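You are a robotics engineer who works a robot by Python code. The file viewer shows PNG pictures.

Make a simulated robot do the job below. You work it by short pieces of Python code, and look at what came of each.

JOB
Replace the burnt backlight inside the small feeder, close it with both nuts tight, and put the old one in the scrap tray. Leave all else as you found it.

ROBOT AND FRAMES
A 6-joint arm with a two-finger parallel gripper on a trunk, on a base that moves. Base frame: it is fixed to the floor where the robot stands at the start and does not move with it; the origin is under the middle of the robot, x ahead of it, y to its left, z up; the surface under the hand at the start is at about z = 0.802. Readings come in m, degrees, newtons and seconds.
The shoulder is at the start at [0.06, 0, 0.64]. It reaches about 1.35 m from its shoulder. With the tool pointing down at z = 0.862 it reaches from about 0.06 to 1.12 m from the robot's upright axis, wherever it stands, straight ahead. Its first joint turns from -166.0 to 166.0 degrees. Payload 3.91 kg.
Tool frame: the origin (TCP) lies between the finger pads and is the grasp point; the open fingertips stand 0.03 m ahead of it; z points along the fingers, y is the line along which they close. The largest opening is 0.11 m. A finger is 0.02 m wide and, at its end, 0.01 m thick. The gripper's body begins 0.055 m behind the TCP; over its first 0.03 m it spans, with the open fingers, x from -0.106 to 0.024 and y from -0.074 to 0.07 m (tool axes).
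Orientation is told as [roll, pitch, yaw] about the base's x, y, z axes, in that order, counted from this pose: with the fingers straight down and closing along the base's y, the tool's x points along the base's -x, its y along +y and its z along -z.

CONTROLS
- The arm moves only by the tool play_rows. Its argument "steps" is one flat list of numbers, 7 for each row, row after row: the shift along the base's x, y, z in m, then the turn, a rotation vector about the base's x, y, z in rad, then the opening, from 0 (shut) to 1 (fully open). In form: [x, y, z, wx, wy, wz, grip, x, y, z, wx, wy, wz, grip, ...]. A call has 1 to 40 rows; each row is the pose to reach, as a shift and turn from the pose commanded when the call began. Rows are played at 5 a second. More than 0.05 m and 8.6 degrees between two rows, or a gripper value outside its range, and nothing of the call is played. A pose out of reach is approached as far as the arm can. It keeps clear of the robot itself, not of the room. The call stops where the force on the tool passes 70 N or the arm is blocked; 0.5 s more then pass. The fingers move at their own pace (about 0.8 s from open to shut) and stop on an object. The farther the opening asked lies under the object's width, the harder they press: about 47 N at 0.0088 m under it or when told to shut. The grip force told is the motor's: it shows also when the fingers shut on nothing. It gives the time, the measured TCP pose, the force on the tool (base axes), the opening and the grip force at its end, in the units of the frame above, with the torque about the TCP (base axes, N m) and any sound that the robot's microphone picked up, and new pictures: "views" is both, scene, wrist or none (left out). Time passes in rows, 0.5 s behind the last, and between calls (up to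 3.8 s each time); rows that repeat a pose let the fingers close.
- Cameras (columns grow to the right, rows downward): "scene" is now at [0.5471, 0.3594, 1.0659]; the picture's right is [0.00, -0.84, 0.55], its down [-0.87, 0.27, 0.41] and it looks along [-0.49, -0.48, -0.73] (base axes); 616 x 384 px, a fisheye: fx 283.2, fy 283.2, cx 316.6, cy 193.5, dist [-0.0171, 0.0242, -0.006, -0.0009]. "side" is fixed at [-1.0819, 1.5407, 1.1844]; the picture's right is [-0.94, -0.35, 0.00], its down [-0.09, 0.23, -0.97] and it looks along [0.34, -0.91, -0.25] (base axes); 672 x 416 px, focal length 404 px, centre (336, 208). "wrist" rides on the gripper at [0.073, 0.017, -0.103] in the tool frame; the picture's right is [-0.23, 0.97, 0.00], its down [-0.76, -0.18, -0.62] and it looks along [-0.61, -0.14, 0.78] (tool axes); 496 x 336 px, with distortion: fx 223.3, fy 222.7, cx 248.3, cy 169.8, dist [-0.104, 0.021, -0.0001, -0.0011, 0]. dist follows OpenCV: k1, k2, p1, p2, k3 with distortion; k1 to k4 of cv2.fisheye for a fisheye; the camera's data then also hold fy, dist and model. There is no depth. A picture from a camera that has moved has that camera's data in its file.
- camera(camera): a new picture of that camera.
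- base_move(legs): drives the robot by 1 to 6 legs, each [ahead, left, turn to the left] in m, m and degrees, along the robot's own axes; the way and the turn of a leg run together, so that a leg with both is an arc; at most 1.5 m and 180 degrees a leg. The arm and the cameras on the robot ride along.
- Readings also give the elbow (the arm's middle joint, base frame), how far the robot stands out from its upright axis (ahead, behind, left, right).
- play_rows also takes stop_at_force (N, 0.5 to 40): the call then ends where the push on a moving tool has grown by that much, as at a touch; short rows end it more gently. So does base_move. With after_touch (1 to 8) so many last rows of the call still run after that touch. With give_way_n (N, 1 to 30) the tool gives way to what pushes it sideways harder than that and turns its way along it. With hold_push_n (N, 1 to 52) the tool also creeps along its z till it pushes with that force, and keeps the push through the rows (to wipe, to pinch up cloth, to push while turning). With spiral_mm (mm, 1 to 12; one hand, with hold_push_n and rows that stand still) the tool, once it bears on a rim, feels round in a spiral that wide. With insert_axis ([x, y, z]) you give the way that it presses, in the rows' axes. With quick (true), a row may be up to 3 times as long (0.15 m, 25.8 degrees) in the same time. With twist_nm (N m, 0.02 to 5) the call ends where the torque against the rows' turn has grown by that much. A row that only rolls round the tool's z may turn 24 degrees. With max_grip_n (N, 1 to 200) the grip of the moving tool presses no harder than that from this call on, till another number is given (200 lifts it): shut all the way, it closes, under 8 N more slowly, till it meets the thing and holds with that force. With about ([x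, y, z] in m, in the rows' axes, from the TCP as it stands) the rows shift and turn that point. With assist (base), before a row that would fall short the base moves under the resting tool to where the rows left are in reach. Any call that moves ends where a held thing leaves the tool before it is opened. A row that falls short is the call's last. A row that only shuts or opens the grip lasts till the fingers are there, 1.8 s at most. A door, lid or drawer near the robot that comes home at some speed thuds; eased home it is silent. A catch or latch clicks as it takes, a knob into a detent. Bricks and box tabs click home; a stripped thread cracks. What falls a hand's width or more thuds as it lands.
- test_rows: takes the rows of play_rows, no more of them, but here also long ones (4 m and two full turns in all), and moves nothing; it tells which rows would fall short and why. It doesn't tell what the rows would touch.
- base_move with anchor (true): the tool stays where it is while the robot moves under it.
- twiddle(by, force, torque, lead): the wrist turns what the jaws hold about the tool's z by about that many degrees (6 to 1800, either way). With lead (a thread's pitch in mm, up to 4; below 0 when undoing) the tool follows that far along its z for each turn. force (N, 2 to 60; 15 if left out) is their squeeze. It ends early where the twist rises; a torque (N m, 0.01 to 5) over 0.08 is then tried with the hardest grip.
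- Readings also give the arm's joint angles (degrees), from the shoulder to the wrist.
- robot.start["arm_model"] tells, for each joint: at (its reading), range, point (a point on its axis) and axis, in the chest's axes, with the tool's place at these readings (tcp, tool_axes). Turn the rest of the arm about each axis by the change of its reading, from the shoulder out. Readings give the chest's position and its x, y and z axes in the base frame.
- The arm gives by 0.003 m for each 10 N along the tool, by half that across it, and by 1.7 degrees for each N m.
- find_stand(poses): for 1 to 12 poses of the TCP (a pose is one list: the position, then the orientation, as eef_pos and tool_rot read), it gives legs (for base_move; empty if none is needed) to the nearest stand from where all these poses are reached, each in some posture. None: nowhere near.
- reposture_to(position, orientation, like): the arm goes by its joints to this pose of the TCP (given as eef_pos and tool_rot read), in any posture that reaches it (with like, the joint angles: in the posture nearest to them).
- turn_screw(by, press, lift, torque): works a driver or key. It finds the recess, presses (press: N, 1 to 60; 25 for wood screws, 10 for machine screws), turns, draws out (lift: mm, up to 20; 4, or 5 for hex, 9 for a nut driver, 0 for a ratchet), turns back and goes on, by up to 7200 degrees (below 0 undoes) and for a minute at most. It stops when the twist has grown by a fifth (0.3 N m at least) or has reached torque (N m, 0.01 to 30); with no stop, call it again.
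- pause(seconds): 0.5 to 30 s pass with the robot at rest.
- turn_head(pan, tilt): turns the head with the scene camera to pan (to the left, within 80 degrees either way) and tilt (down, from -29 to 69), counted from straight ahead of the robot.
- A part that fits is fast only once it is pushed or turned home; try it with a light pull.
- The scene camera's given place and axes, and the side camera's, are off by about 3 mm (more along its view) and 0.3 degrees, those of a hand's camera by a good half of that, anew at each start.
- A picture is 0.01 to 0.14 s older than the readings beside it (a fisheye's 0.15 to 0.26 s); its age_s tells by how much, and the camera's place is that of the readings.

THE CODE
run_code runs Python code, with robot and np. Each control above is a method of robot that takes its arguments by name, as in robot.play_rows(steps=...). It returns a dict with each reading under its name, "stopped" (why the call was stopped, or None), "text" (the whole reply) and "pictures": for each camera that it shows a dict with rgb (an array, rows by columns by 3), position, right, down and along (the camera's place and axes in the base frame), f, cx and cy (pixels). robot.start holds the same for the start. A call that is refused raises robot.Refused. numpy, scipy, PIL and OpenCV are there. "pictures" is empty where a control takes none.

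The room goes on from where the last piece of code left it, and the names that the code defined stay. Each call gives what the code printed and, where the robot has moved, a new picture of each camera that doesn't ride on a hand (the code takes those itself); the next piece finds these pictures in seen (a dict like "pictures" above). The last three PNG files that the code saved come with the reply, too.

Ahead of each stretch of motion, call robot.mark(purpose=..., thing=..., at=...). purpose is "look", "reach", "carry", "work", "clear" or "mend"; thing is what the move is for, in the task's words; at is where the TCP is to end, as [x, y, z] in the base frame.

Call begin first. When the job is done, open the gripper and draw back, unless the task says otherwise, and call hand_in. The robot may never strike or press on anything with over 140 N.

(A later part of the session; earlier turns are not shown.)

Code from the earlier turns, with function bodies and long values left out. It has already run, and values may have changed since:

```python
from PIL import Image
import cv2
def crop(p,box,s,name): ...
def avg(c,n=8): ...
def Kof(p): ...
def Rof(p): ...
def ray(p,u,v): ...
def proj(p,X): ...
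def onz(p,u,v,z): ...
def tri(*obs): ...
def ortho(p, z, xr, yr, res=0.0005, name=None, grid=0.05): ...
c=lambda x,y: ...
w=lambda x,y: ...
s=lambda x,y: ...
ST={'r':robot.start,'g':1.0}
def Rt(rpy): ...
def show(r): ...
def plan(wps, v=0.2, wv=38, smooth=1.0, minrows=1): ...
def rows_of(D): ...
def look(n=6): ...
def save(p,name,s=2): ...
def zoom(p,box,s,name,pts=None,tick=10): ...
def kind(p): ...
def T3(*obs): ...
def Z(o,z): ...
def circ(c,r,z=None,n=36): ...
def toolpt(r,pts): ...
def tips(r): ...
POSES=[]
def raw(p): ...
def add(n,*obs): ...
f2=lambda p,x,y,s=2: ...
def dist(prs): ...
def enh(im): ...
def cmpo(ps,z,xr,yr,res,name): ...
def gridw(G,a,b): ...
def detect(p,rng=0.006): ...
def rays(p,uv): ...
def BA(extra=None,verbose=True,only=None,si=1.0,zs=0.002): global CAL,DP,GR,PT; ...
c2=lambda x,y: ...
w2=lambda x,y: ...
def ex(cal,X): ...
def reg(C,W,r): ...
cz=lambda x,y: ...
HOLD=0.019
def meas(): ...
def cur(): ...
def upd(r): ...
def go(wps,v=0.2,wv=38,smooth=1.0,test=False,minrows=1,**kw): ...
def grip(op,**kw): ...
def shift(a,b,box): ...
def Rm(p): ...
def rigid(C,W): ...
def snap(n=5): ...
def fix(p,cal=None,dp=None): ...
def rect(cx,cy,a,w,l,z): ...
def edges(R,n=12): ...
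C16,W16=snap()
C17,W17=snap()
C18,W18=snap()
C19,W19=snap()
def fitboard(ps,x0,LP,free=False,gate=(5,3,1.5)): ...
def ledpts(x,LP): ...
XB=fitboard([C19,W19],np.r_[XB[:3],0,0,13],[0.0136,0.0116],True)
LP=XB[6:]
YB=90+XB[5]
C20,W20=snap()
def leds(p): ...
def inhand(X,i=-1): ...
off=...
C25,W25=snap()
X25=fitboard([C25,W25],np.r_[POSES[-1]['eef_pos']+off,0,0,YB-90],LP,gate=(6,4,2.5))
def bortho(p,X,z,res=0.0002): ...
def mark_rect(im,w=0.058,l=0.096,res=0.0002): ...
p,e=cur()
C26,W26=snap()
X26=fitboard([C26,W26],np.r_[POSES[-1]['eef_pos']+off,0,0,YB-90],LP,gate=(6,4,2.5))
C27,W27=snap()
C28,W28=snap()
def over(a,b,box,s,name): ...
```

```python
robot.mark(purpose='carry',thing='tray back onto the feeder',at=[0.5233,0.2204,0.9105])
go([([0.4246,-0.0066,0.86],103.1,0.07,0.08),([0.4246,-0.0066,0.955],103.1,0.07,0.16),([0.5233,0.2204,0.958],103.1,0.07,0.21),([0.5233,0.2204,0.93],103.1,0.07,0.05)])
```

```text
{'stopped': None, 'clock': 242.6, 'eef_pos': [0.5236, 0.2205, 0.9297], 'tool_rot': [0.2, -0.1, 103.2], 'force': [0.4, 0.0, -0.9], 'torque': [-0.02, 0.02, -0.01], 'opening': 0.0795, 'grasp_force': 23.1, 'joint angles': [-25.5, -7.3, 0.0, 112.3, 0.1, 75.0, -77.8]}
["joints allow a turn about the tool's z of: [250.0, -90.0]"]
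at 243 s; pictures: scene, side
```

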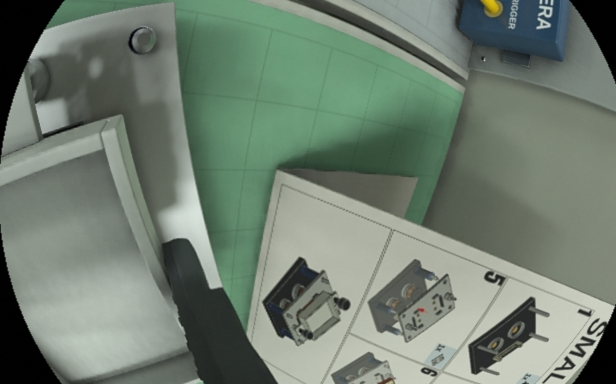

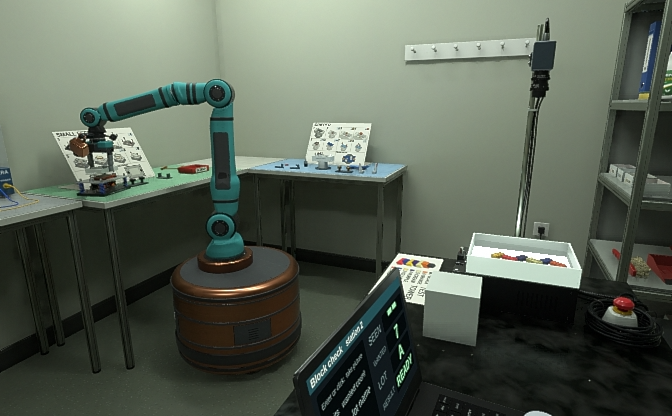

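```python
C29,W29=snap()
def tX(C): P=POSES[C['pid']]; return np.r_[P['eef_pos'],0,0,P['tool_rot'][2]-90]
for nm,a,b in [('a.png',W16,W29),('b.png',C16,C29)]:
    A=bortho(a,tX(a),0.8645).mean(2); B=bortho(b,tX(b),0.8645).mean(2)
    Image.fromarray(np.stack([A,B,B],-1).astype(np.uint8)).save(nm)
ims=[np.array(Image.fromarray(W['rgb']).crop((192,0,232,24)).resize((480,288),Image.BICUBIC)) for W in (W16,W17,W29)]
Image.fromarray(np.hstack(ims)).save('c.png')
```

```text
tcp est {'eef_pos': array([0.5231, 0.2201, 0.9303]), 'tool_rot': array([  0.1943,  -0.0876, 103.2046])}
at 243 s; pictures: a.png, b.png, c.png
```

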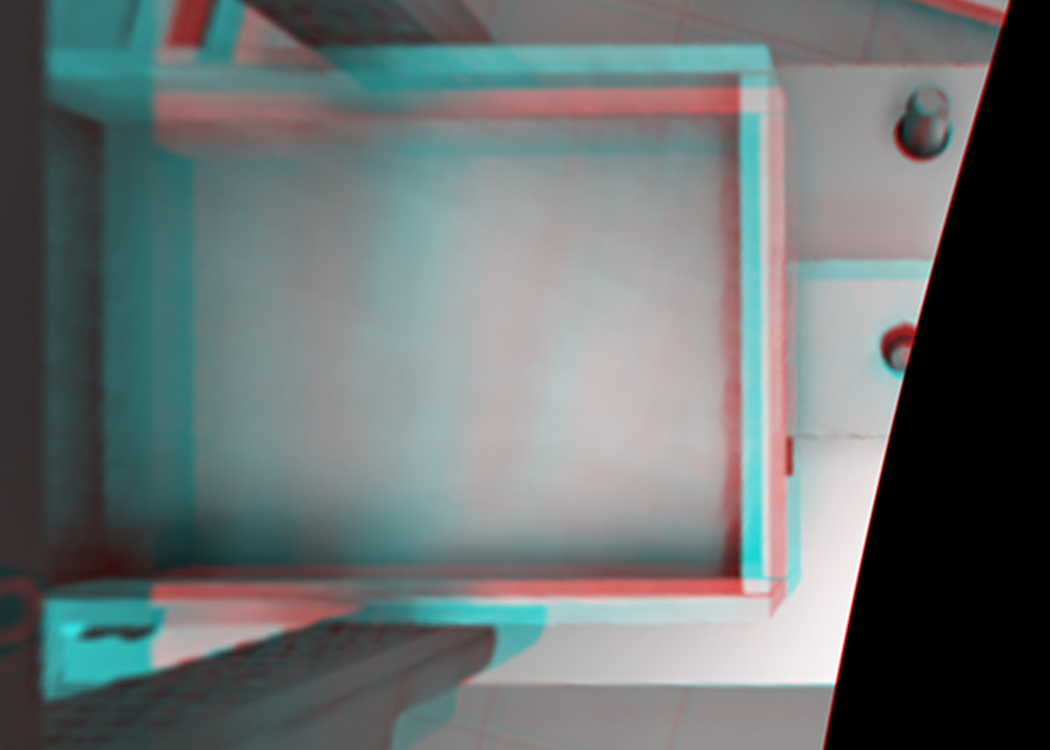

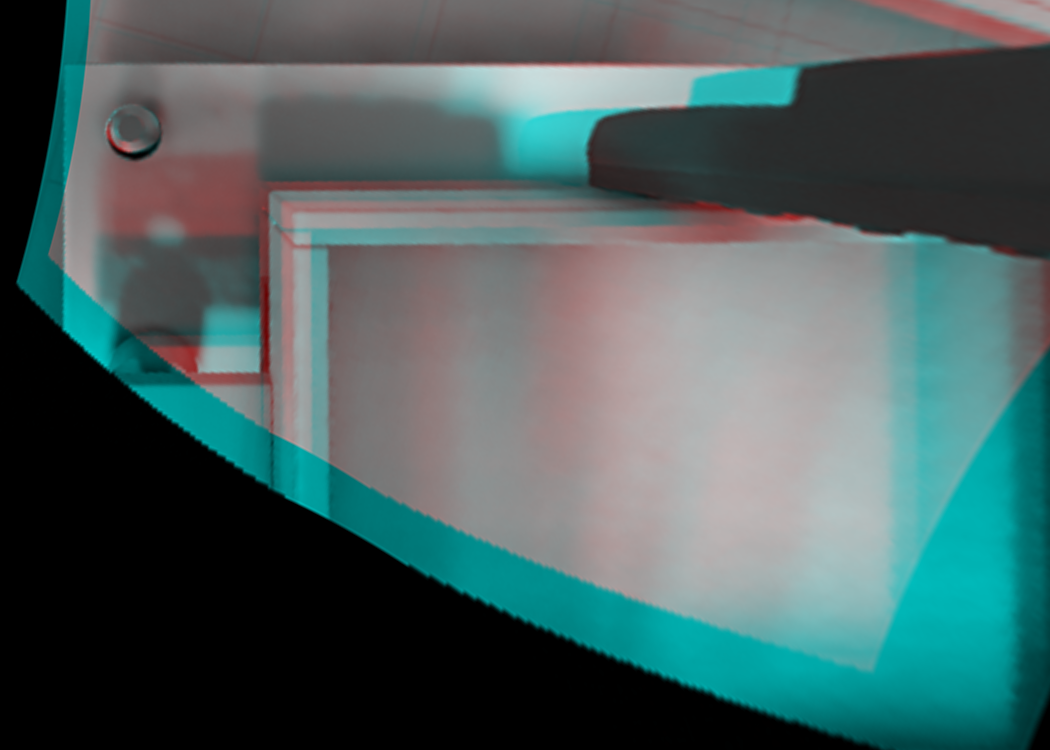

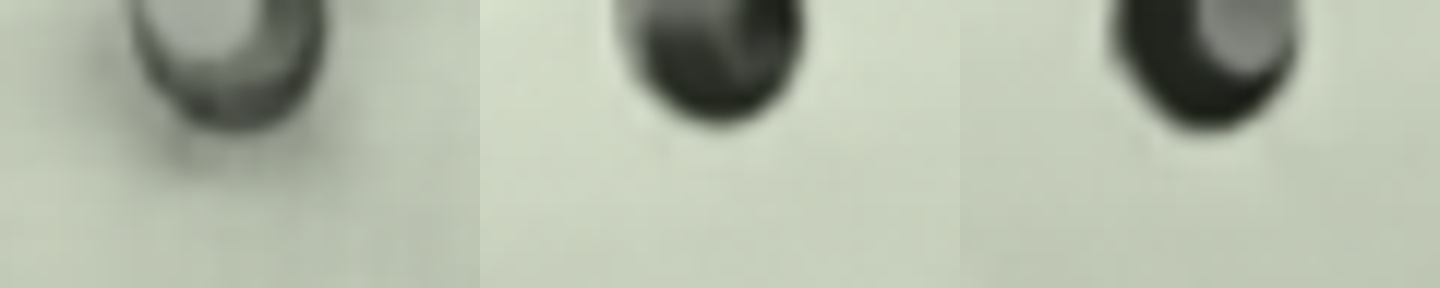

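```python
p,e=cur()
r=go([([p[0]-0.0005,p[1]-0.0002,0.926],103.15,0.07),([p[0]-0.0005,p[1]-0.0002,0.906],103.15,0.07)],v=0.013,stop_at_force=5)
C30,W30=snap()
over(W16,W30,(100,0,400,210),4,'a.png'); over(C16,C30,(0,0,300,384),2.6,'b.png'); save(W30,'c.png')
```

```text
{'stopped': "stopped in row 11: the force on the tool changed by as much as was asked; the commanded pose now lies on the row's line, as far along as the tool got", 'clock': 245.3, 'eef_pos': [0.5236, 0.221, 0.9102], 'tool_rot': [0.2, -0.1, 103.2], 'force': [-0.1, -0.6, 0.8], 'torque': [-0.13, -0.05, -0.05], 'opening': 0.0795, 'grasp_force': 23.7, 'joint angles': [-25.4, -6.9, 0.0, 114.0, 0.1, 73.0, -77.9]}
["joints allow a turn about the tool's z of: [250.0, -90.0]", "stopped in row 11: the force on the tool changed by as much as was asked; the commanded pose now lies on the row's line, as far along as the tool got"]
tcp est {'eef_pos': array([0.5235, 0.2203, 0.9107]), 'tool_rot': array([  0.1931,  -0.0998, 103.2163])}
at 245 s; pictures: scene, side, a.png, b.png, c.png
```

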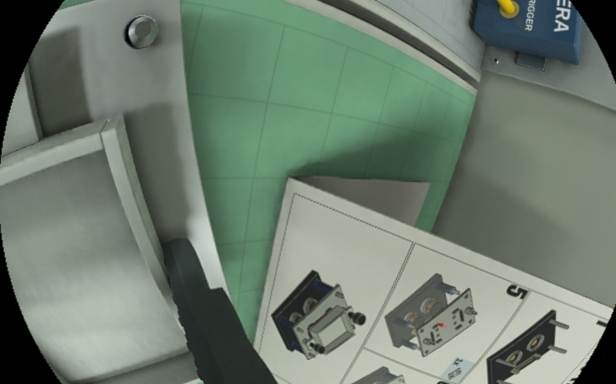

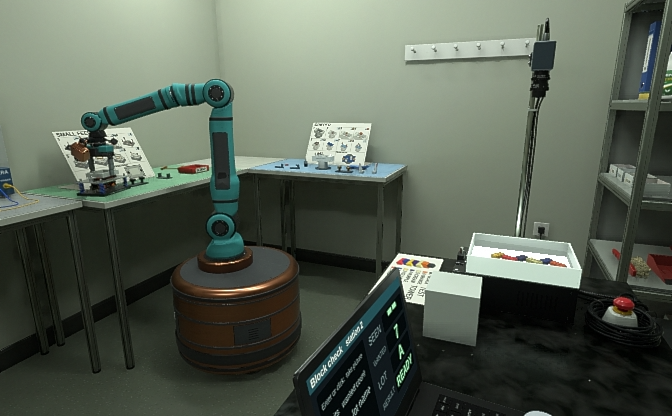

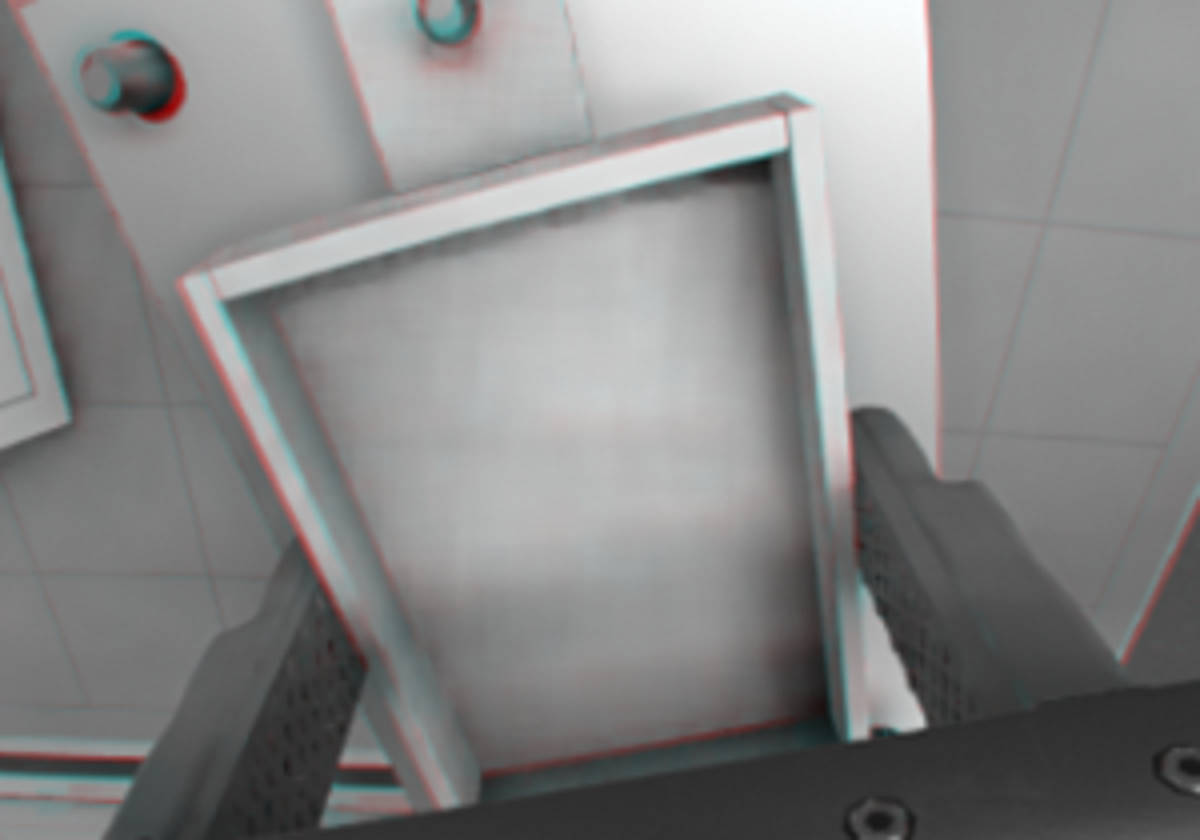

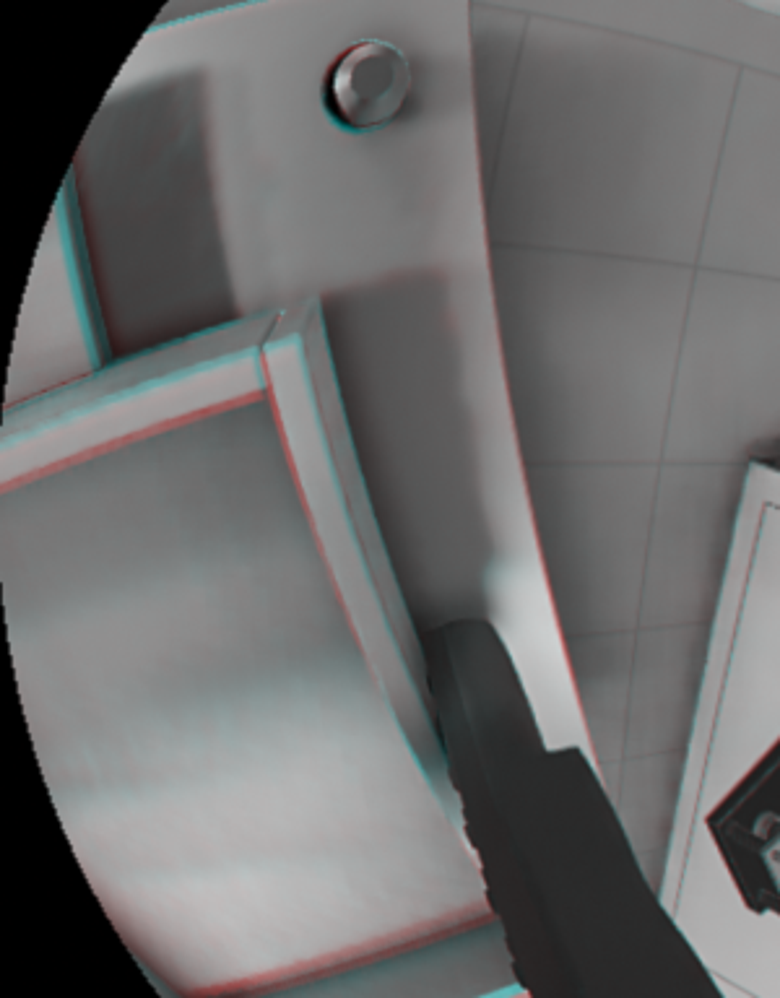

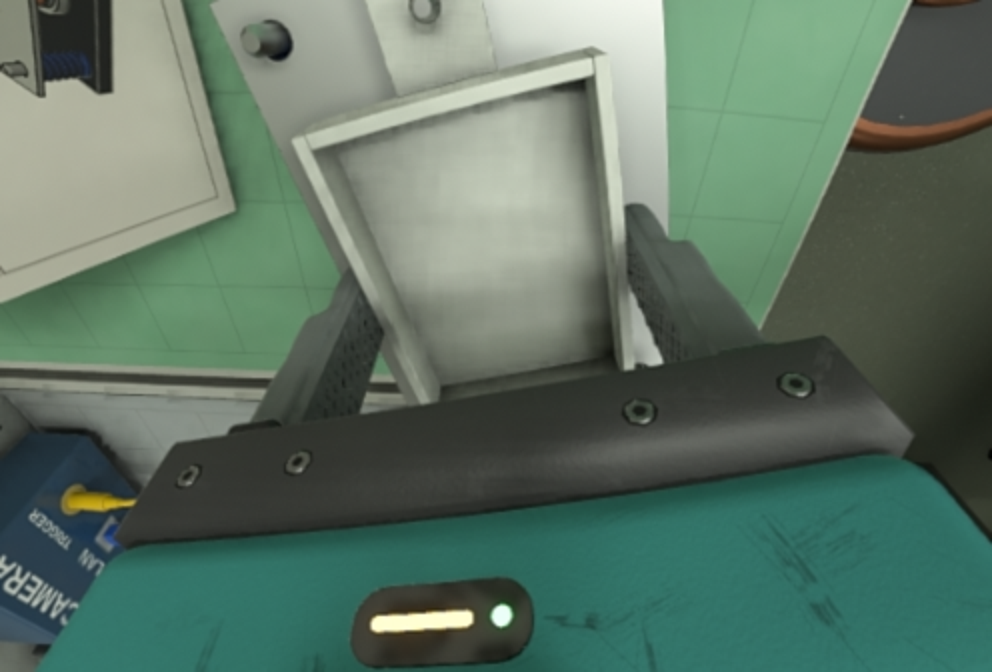

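```python
robot.mark(purpose='clear',thing='tray on the feeder',at=[0.5233,0.2204,0.955])
grip(0.094)
robot.mark(purpose='reach',thing='right nut on its pin',at=[0.5264,0.0602,0.858])
go([([0.5233,0.2204,0.958],103.2,0.094,0.12),([0.5262,0.07,0.955],160,0.04),([0.5264,0.0602,0.91],170,0.038),([0.5264,0.0602,0.88],170,0.038,0.12),([0.5264,0.0602,0.8578],170,0.038,0.05)])
```

```text
{'stopped': None, 'clock': 245.8, 'eef_pos': [0.5231, 0.2199, 0.911], 'tool_rot': [0.2, -0.1, 103.2], 'force': [0.0, 0.1, -0.2], 'torque': [0.0, -0.02, 0.0], 'opening': 0.0937, 'grasp_force': 0.0, 'joint angles': [-25.3, -6.9, 0.0, 114.0, 0.1, 73.0, -78.0]}
['mean force: [-0.42, 0.15, 0.1]', "joints allow a turn about the tool's z of: [250.0, -90.0]"]
{'stopped': None, 'clock': 249.4, 'eef_pos': [0.5263, 0.0601, 0.8581], 'tool_rot': [-0.2, -0.2, 170.2], 'force': [-0.7, -0.6, 0.2], 'torque': [0.01, 0.01, -0.03], 'opening': 0.0382, 'grasp_force': 0.1, 'joint angles': [-7.3, -9.7, 0.0, 122.3, 0.2, 67.4, -163.0]}
["joints allow a turn about the tool's z of: [330.0, -10.0]"]
at 249 s; pictures: scene, side
```

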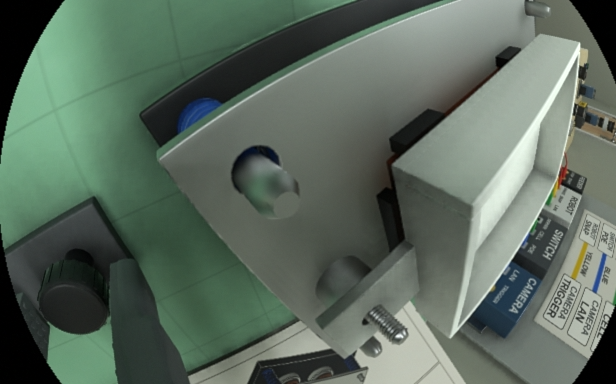

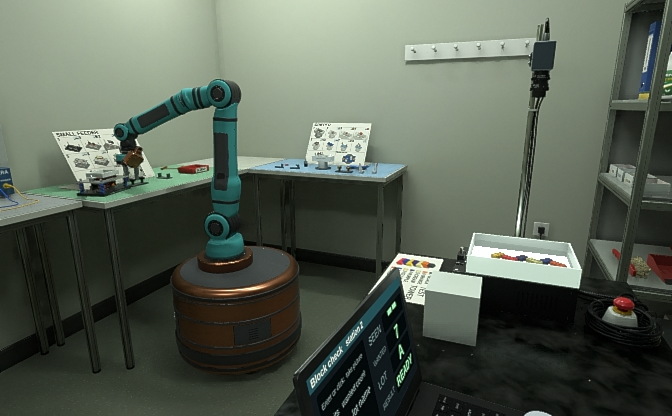

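```python
C31,W31=snap()
t=POSES[-1]['eef_pos']; pts=circ([t[0],t[1],0.8355],0.013)
c31=zoom(dict(fix(C31),gamma=0.55),(0,220,170,384),6,'a.png',pts)
w31=zoom(dict(fix(W31),gamma=0.55),(190,80,320,180),9,'b.png',pts)
c31b=zoom(dict(fix(C31),gamma=0.7),(130,0,616,384),2.5,'c.png',[[0.5408,0.1479,0.8934]])
```

```text
tcp est {'eef_pos': array([0.5268, 0.0603, 0.858 ]), 'tool_rot': array([ -0.1593,  -0.1993, 170.1545])}
at 249 s; pictures: a.png, b.png, c.png
```

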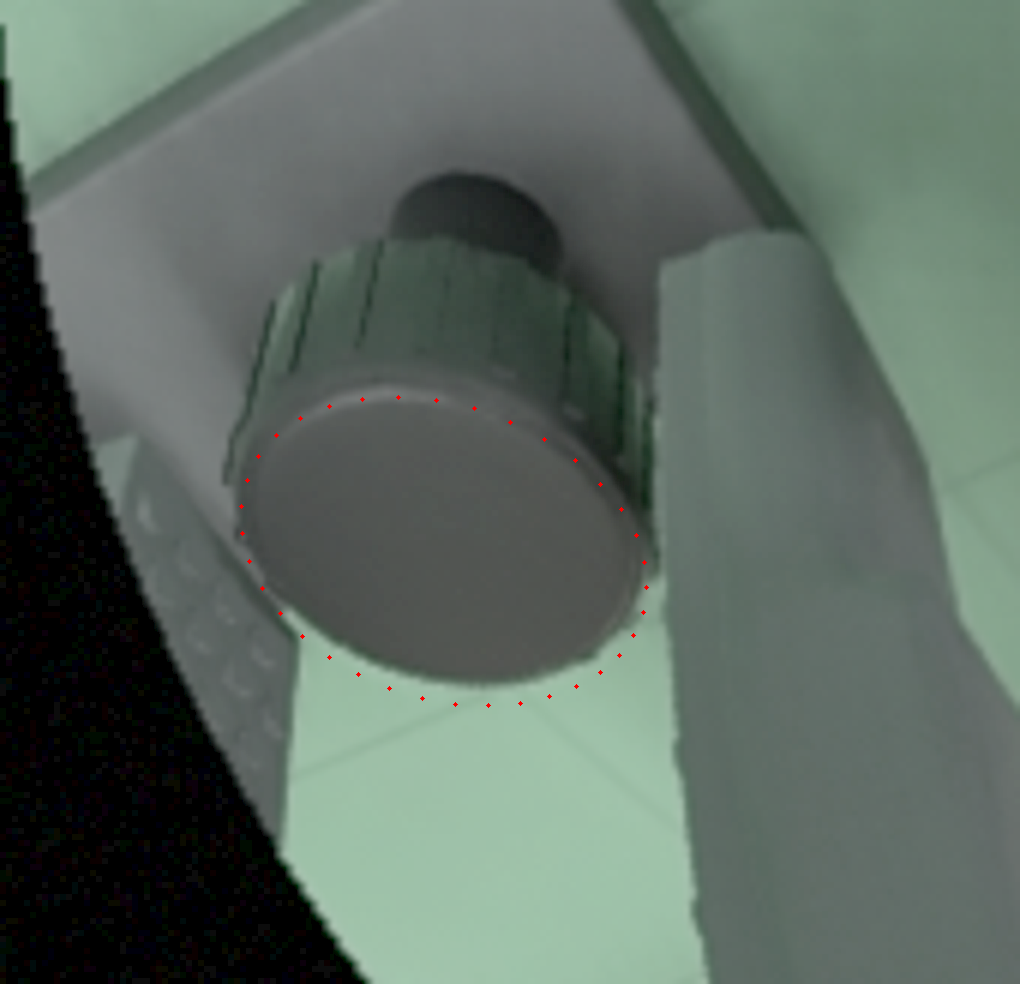

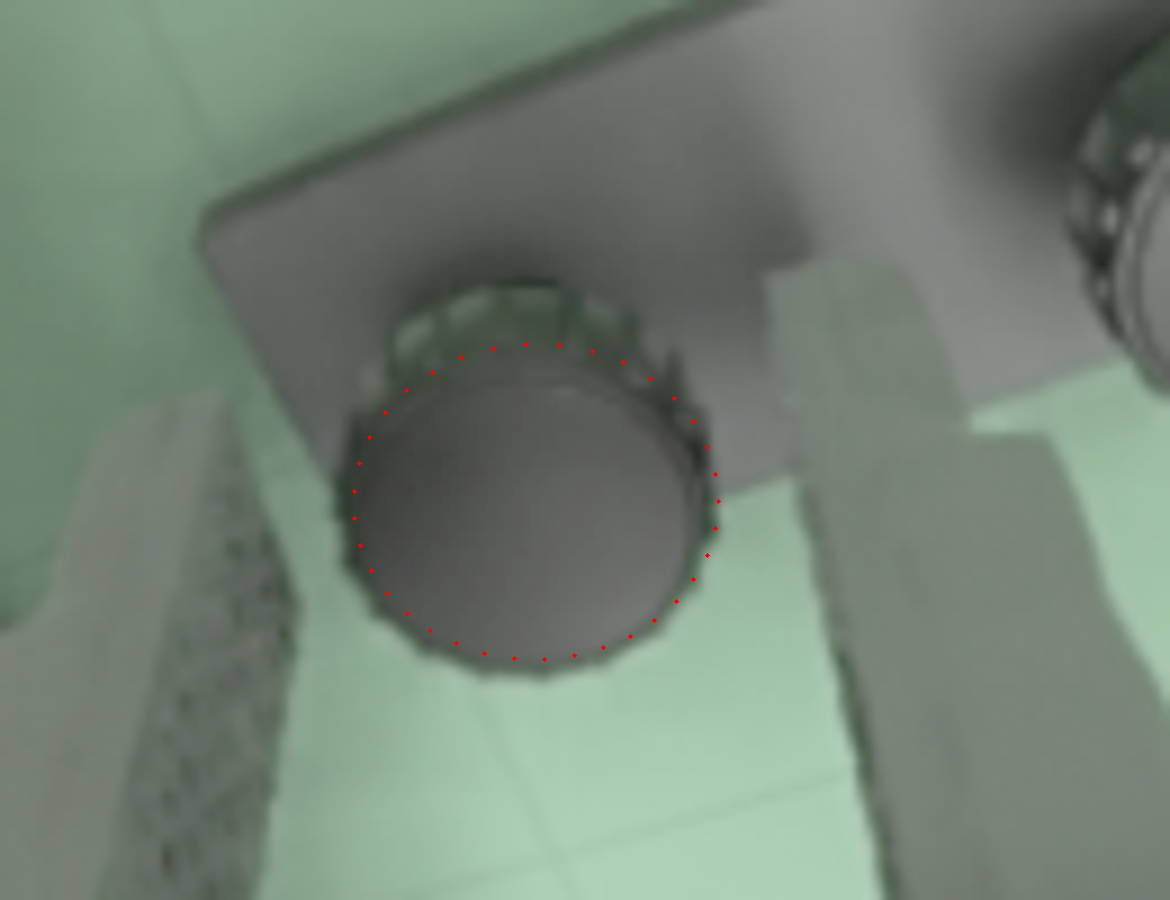

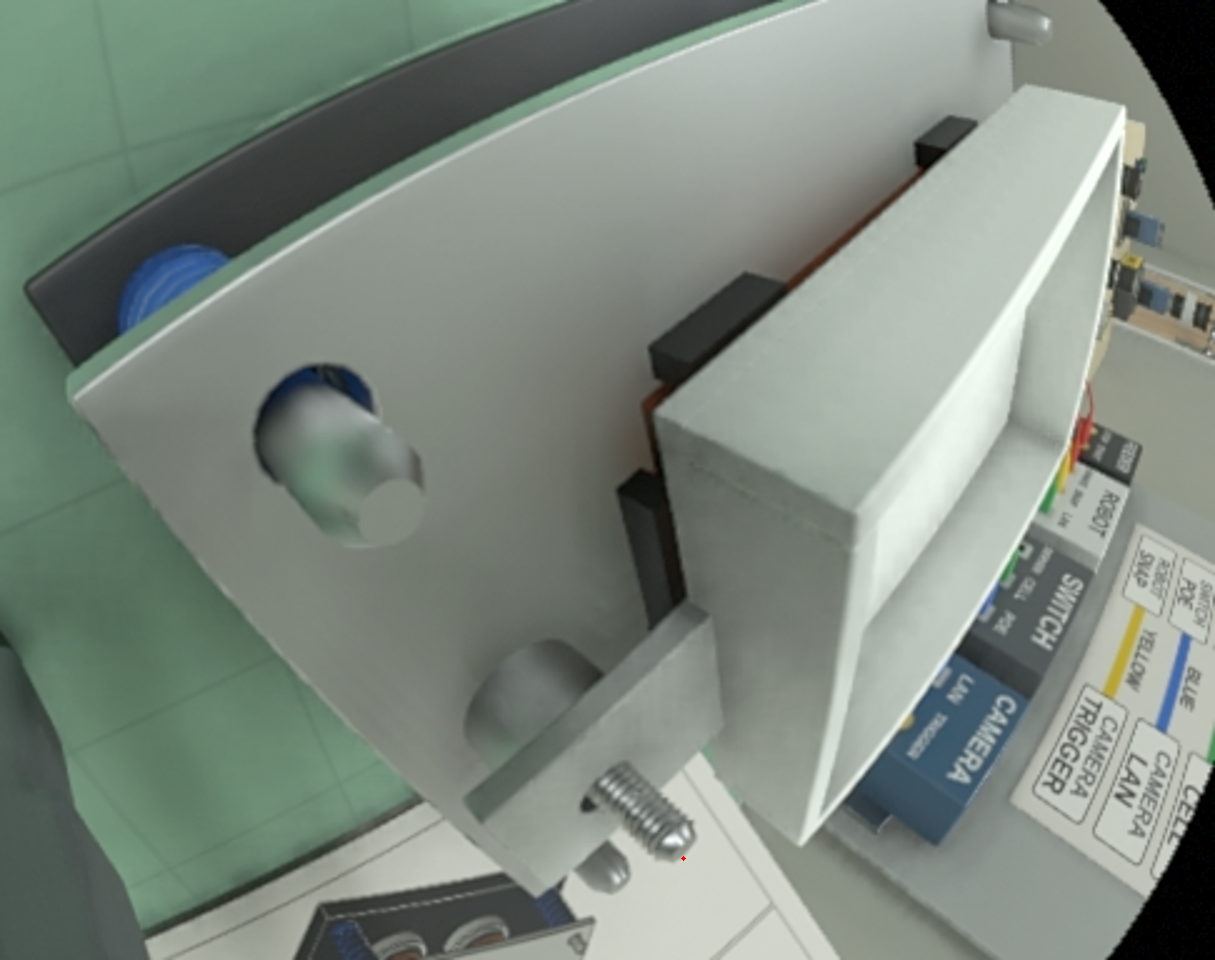

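```python
n=T3(c31(444,531),w31(523,522)); d=n[0]-POSES[-1]['eef_pos']; print(n,d)
print('stud B',T3(c31b(681,843),(W30,212.2,4.0)))
p,e=cur(); p=p+[d[0],d[1],0]
go([(p,170,0.033)],v=0.03,smooth=0.3)
grip(HOLD,max_grip_n=30)
SB=np.array([0.5403,0.1488])
robot.mark(purpose='carry',thing='right nut onto its stud',at=[0.5403,0.1488,0.936])
go([(p+[0,0,0.015],170,HOLD,0.05),([p[0],p[1],0.92],168,HOLD,0.15),([p[0],p[1]+0.01,0.968],152,HOLD,0.15),([*SB,0.968],102,HOLD),([*SB,0.951],100,HOLD,0.05)])
```

```text
(array([0.5256, 0.0617, 0.8345]), [0.0001, 0.0001]) [-0.0012  0.0014 -0.0235]
stud B (array([0.54  , 0.1485, 0.8922]), [0.0003, 0.0003])
{'stopped': None, 'clock': 250.3, 'eef_pos': [0.526, 0.0615, 0.8582], 'tool_rot': [-0.1, -0.2, 170.2], 'force': [0.2, -0.5, 1.0], 'torque': [0.02, 0.0, 0.03], 'opening': 0.0336, 'grasp_force': 0.0, 'joint angles': [-7.4, -9.8, 0.0, 122.4, 0.2, 67.4, -162.9]}
["joints allow a turn about the tool's z of: [330.0, -10.0]"]
{'stopped': None, 'clock': 250.8, 'eef_pos': [0.5257, 0.0618, 0.8584], 'tool_rot': [-0.1, -0.1, 170.2], 'force': [-0.4, -0.9, 1.0], 'torque': [-0.03, 0.02, -0.04], 'opening': 0.0258, 'grasp_force': 20.9, 'joint angles': [-7.5, -9.8, 0.0, 122.4, 0.1, 67.4, -162.8]}
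['mean force: [-0.23, -0.03, -0.03]', "joints allow a turn about the tool's z of: [330.0, -10.0]"]
{'stopped': None, 'clock': 254.4, 'eef_pos': [0.5405, 0.1485, 0.9502], 'tool_rot': [-0.1, 0.3, 100.1], 'force': [0.4, 0.6, 0.2], 'torque': [-0.03, 0.02, 0.01], 'opening': 0.0258, 'grasp_force': 27.7, 'joint angles': [-17.3, -8.7, 0.0, 111.4, -0.3, 77.1, -82.8]}
["joints allow a turn about the tool's z of: [250.0, -90.0]"]
at 254 s; pictures: scene, side
```

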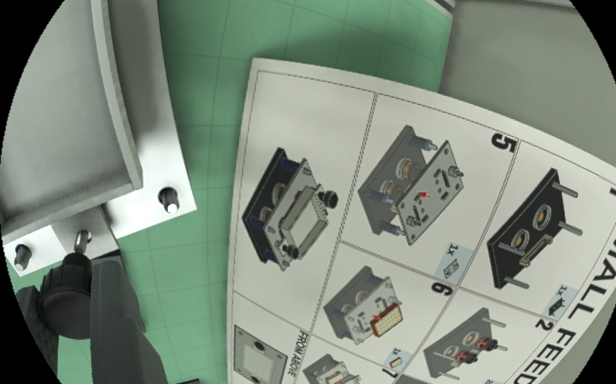

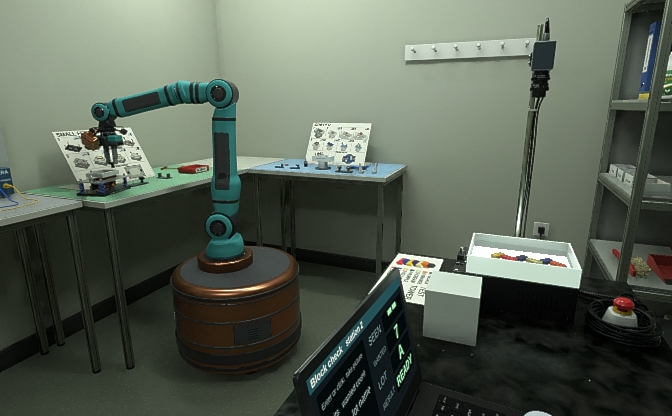

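```python
C32,W32=snap()
t=POSES[-1]['eef_pos']; pts=np.r_[circ(t+[0,0,-0.0225],0.013),circ(t+[0,0,-0.0505],0.0065,n=16),circ([t[0],t[1],0.882],0.003,n=12),circ([t[0],t[1],0.892],0.003,n=12)]
c32=zoom(dict(fix(C32),gamma=0.55),(20,195,160,345),7.5,'a.png',pts)
w32=zoom(dict(fix(W32),gamma=0.55),(190,80,320,180),9,'b.png',pts)
```

```text
tcp est {'eef_pos': array([0.5406, 0.1481, 0.9509]), 'tool_rot': array([ -0.083 ,   0.2616, 100.1168])}
at 254 s; pictures: a.png, b.png
```

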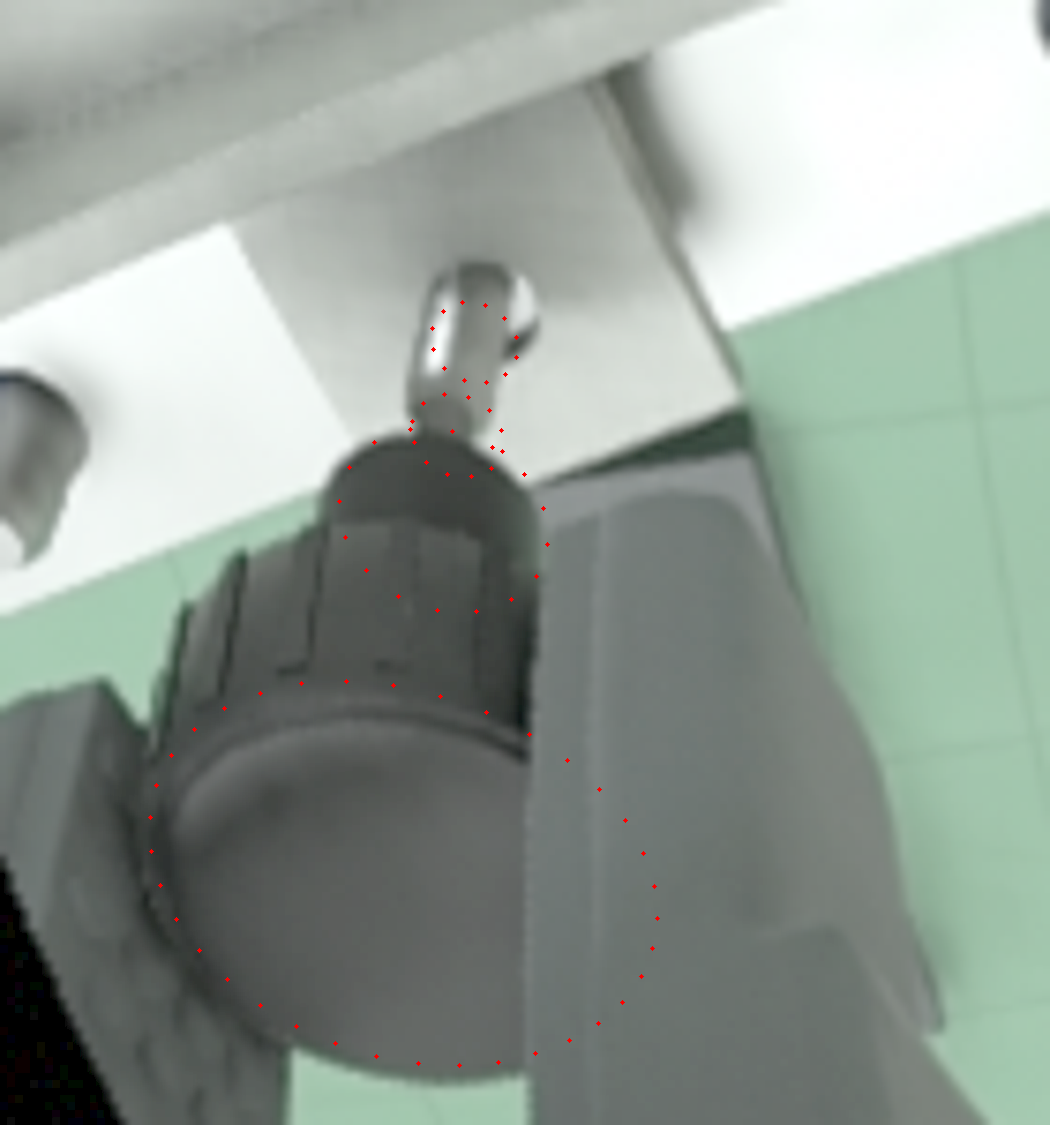

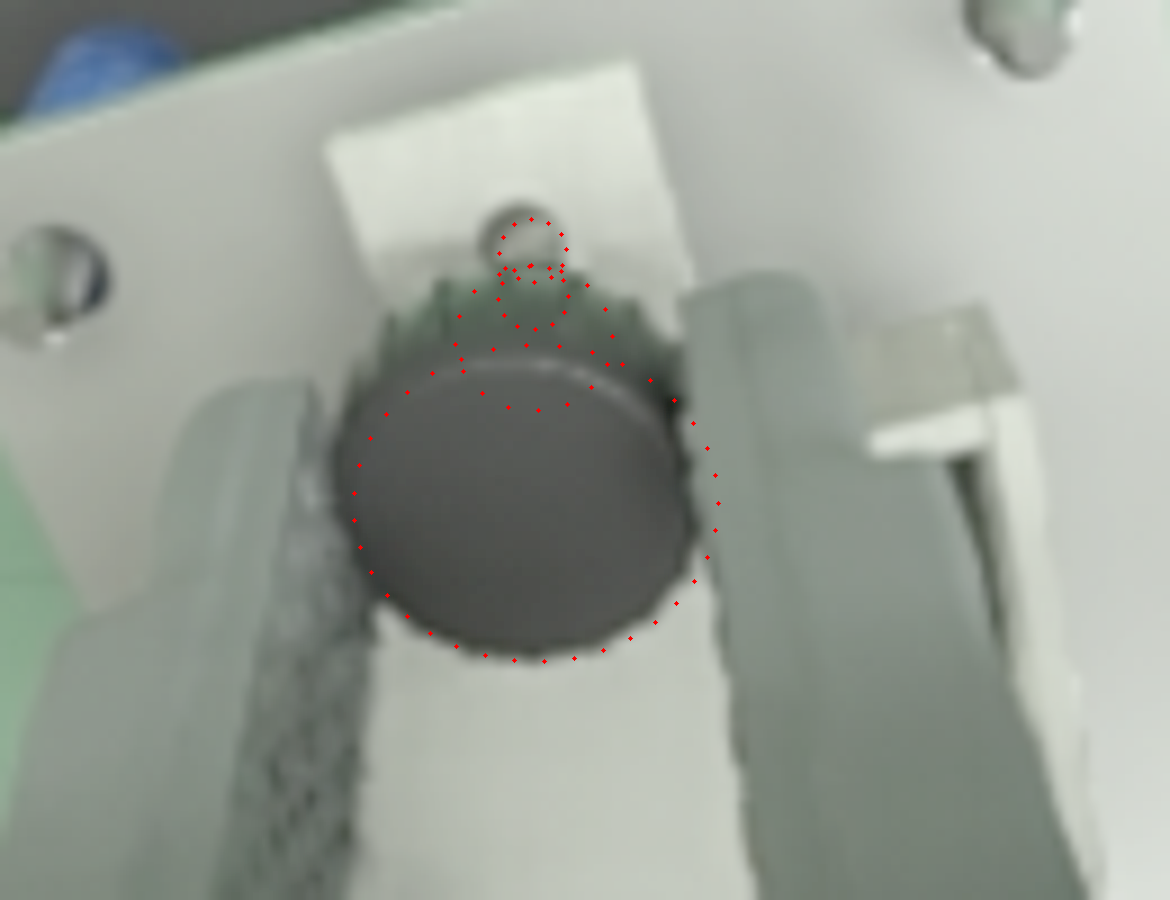

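```python
p,e=cur()
r=go([([p[0]-0.0002,p[1],0.931],100,HOLD)],v=0.012,stop_at_force=4)
C33,W33=snap()
t=POSES[-1]['eef_pos']; pts=np.r_[circ(t+[0,0,-0.0225],0.013),circ([t[0],t[1],0.881],0.003,n=12)]
c33=zoom(dict(fix(C33),gamma=0.55),(20,195,160,345),6,'a.png',pts)
```

```text
{'stopped': "stopped in row 10: the force on the tool changed by as much as was asked; the commanded pose now lies on the row's line, as far along as the tool got", 'clock': 256.9, 'eef_pos': [0.5387, 0.1488, 0.9363], 'tool_rot': [-0.3, 0.3, 100.0], 'force': [0.7, -1.8, 1.2], 'torque': [0.0, -0.05, -0.03], 'opening': 0.0255, 'grasp_force': 26.5, 'joint angles': [-17.4, -8.6, 0.0, 113.0, -0.3, 75.1, -82.7]}
["joints allow a turn about the tool's z of: [250.0, -90.0]", "stopped in row 10: the force on the tool changed by as much as was asked; the commanded pose now lies on the row's line, as far along as the tool got"]
tcp est {'eef_pos': array([0.5392, 0.1485, 0.9356]), 'tool_rot': array([ -0.3763,   0.2696, 100.0637])}
at 257 s; pictures: scene, side, a.png
```

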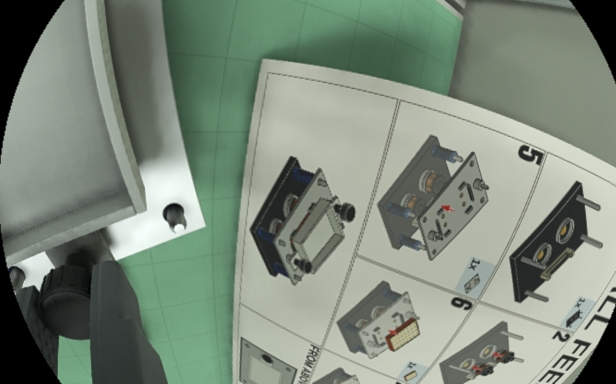

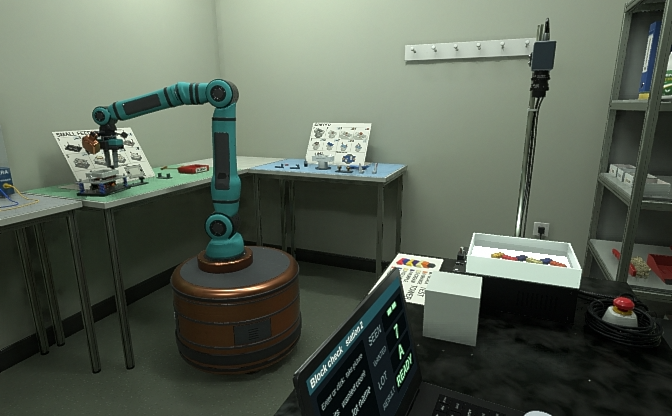

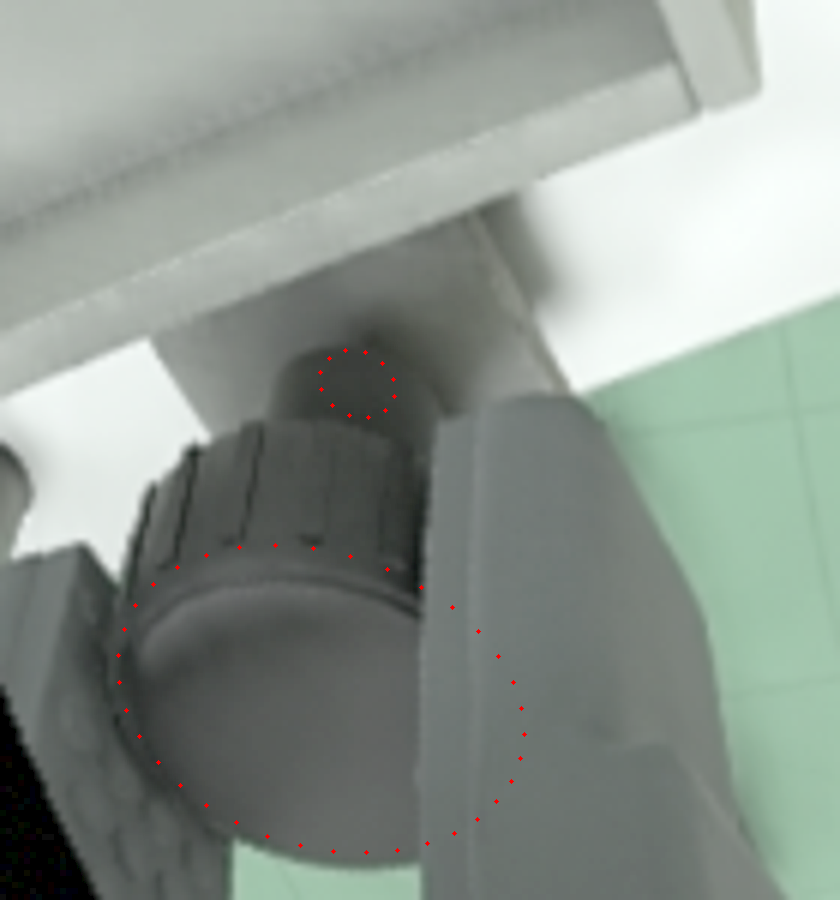

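```python
robot.mark(purpose='work',thing='screw the right nut tight',at=[0.5398,0.1486,0.932])
r=upd(robot.twiddle(by=960,force=20,torque=0.5,lead=1.0)); ST['g']=r['opening']/0.11
C34,W34=snap()
t=POSES[-1]['eef_pos']; pts=np.r_[circ(t+[0,0,-0.0225],0.013)]
c34=zoom(dict(fix(C34),gamma=0.6),(0,120,230,384),4.5,'a.png',pts)
w34=zoom(dict(fix(W34),gamma=0.6),(160,60,340,200),7,'b.png',pts)
```

```text
{'stopped': None, 'clock': 296.4, 'eef_pos': [0.5406, 0.1467, 0.9333], 'tool_rot': [-0.6, 0.0, 40.1], 'force': [0.1, -0.3, 0.3], 'torque': [0.03, 0.01, -0.01], 'opening': 0.0394, 'grasp_force': 0.0, 'joint angles': [-17.3, -8.5, 0.0, 113.2, -0.5, 75.0, -22.5]}
['mean force: [-0.66, 0.37, 0.24]', 'fingers rolled: 960.0', 'strokes: 7']
tcp est {'eef_pos': array([0.5397, 0.1471, 0.933 ]), 'tool_rot': array([-0.584 ,  0.0009, 39.9997])}
at 296 s; pictures: scene, side, a.png, b.png
```

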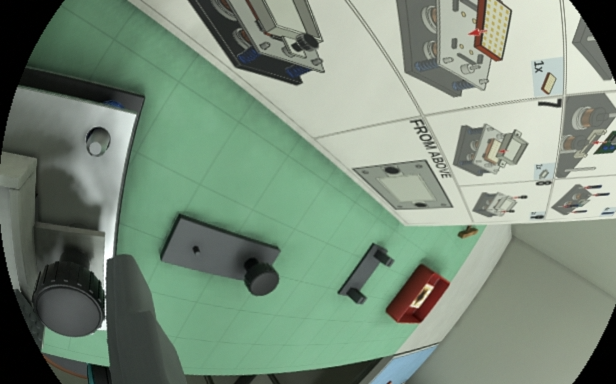

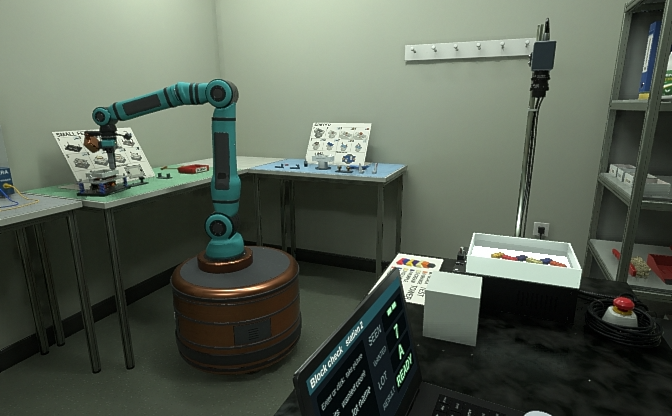

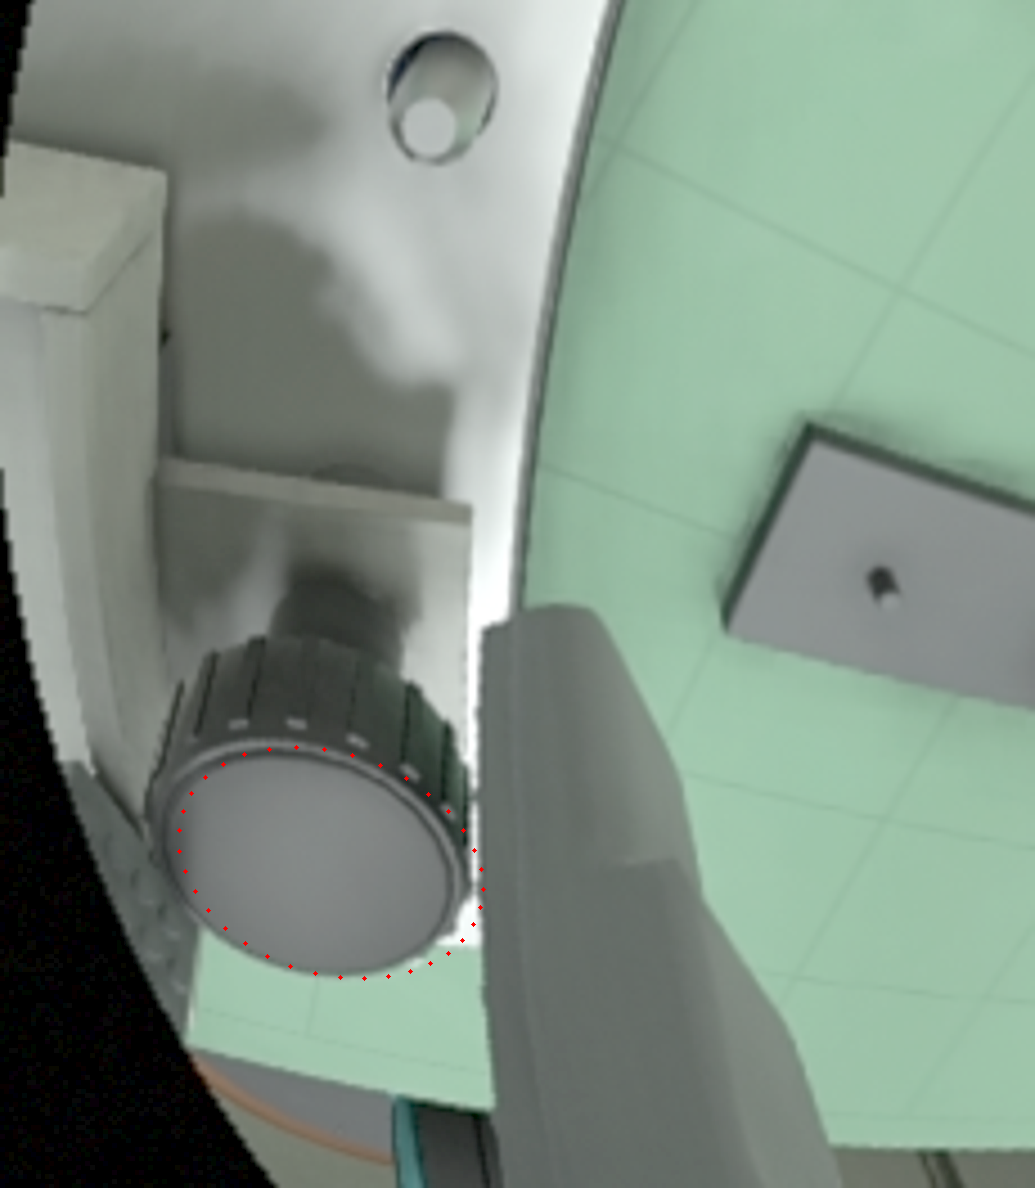

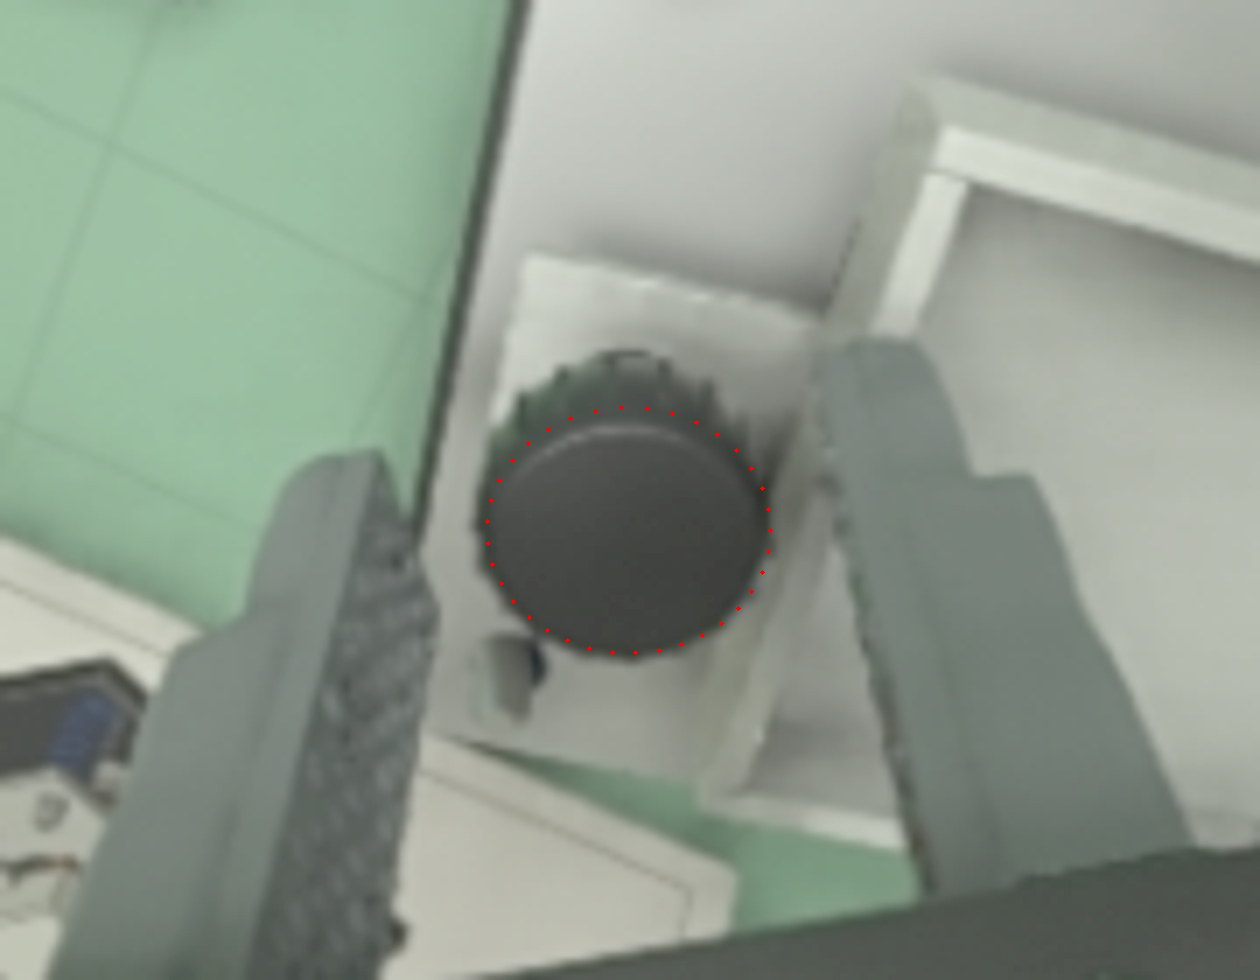

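```python
print(T3(c34(311,858),w34(626,537)))
r=upd(robot.twiddle(by=900,force=20,torque=0.5,lead=1.0)); ST['g']=r['opening']/0.11
C35,W35=snap()
t=POSES[-1]['eef_pos']; pts=np.r_[circ(t+[0,0,-0.0225],0.013)]
c35=zoom(dict(fix(C35),gamma=0.6),(0,120,230,384),4.5,'a.png',pts)
w35=zoom(dict(fix(W35),gamma=0.6),(160,60,340,200),7,'b.png',pts)
```

```text
(array([0.5402, 0.148 , 0.9096]), [0.0008, 0.0008])
{'stopped': 'the twist at the wrist rose to the torque asked for', 'clock': 325.0, 'eef_pos': [0.5406, 0.1474, 0.9296], 'tool_rot': [0.2, -0.4, -97.2], 'force': [-0.8, 0.4, -0.3], 'torque': [0.01, -0.03, 0.0], 'opening': 0.0403, 'grasp_force': 0.1, 'joint angles': [-17.5, -8.4, 0.0, 113.4, -0.5, 74.9, 114.8]}
['mean force: [0.39, -0.2, -0.25]', 'fingers rolled: 492.0', 'strokes: 6', 'stopped: the twist at the wrist rose to the torque asked for']
tcp est {'eef_pos': array([0.5397, 0.1486, 0.9303]), 'tool_rot': array([  0.2312,  -0.4055, -97.218 ])}
at 325 s; pictures: scene, side, a.png, b.png
```

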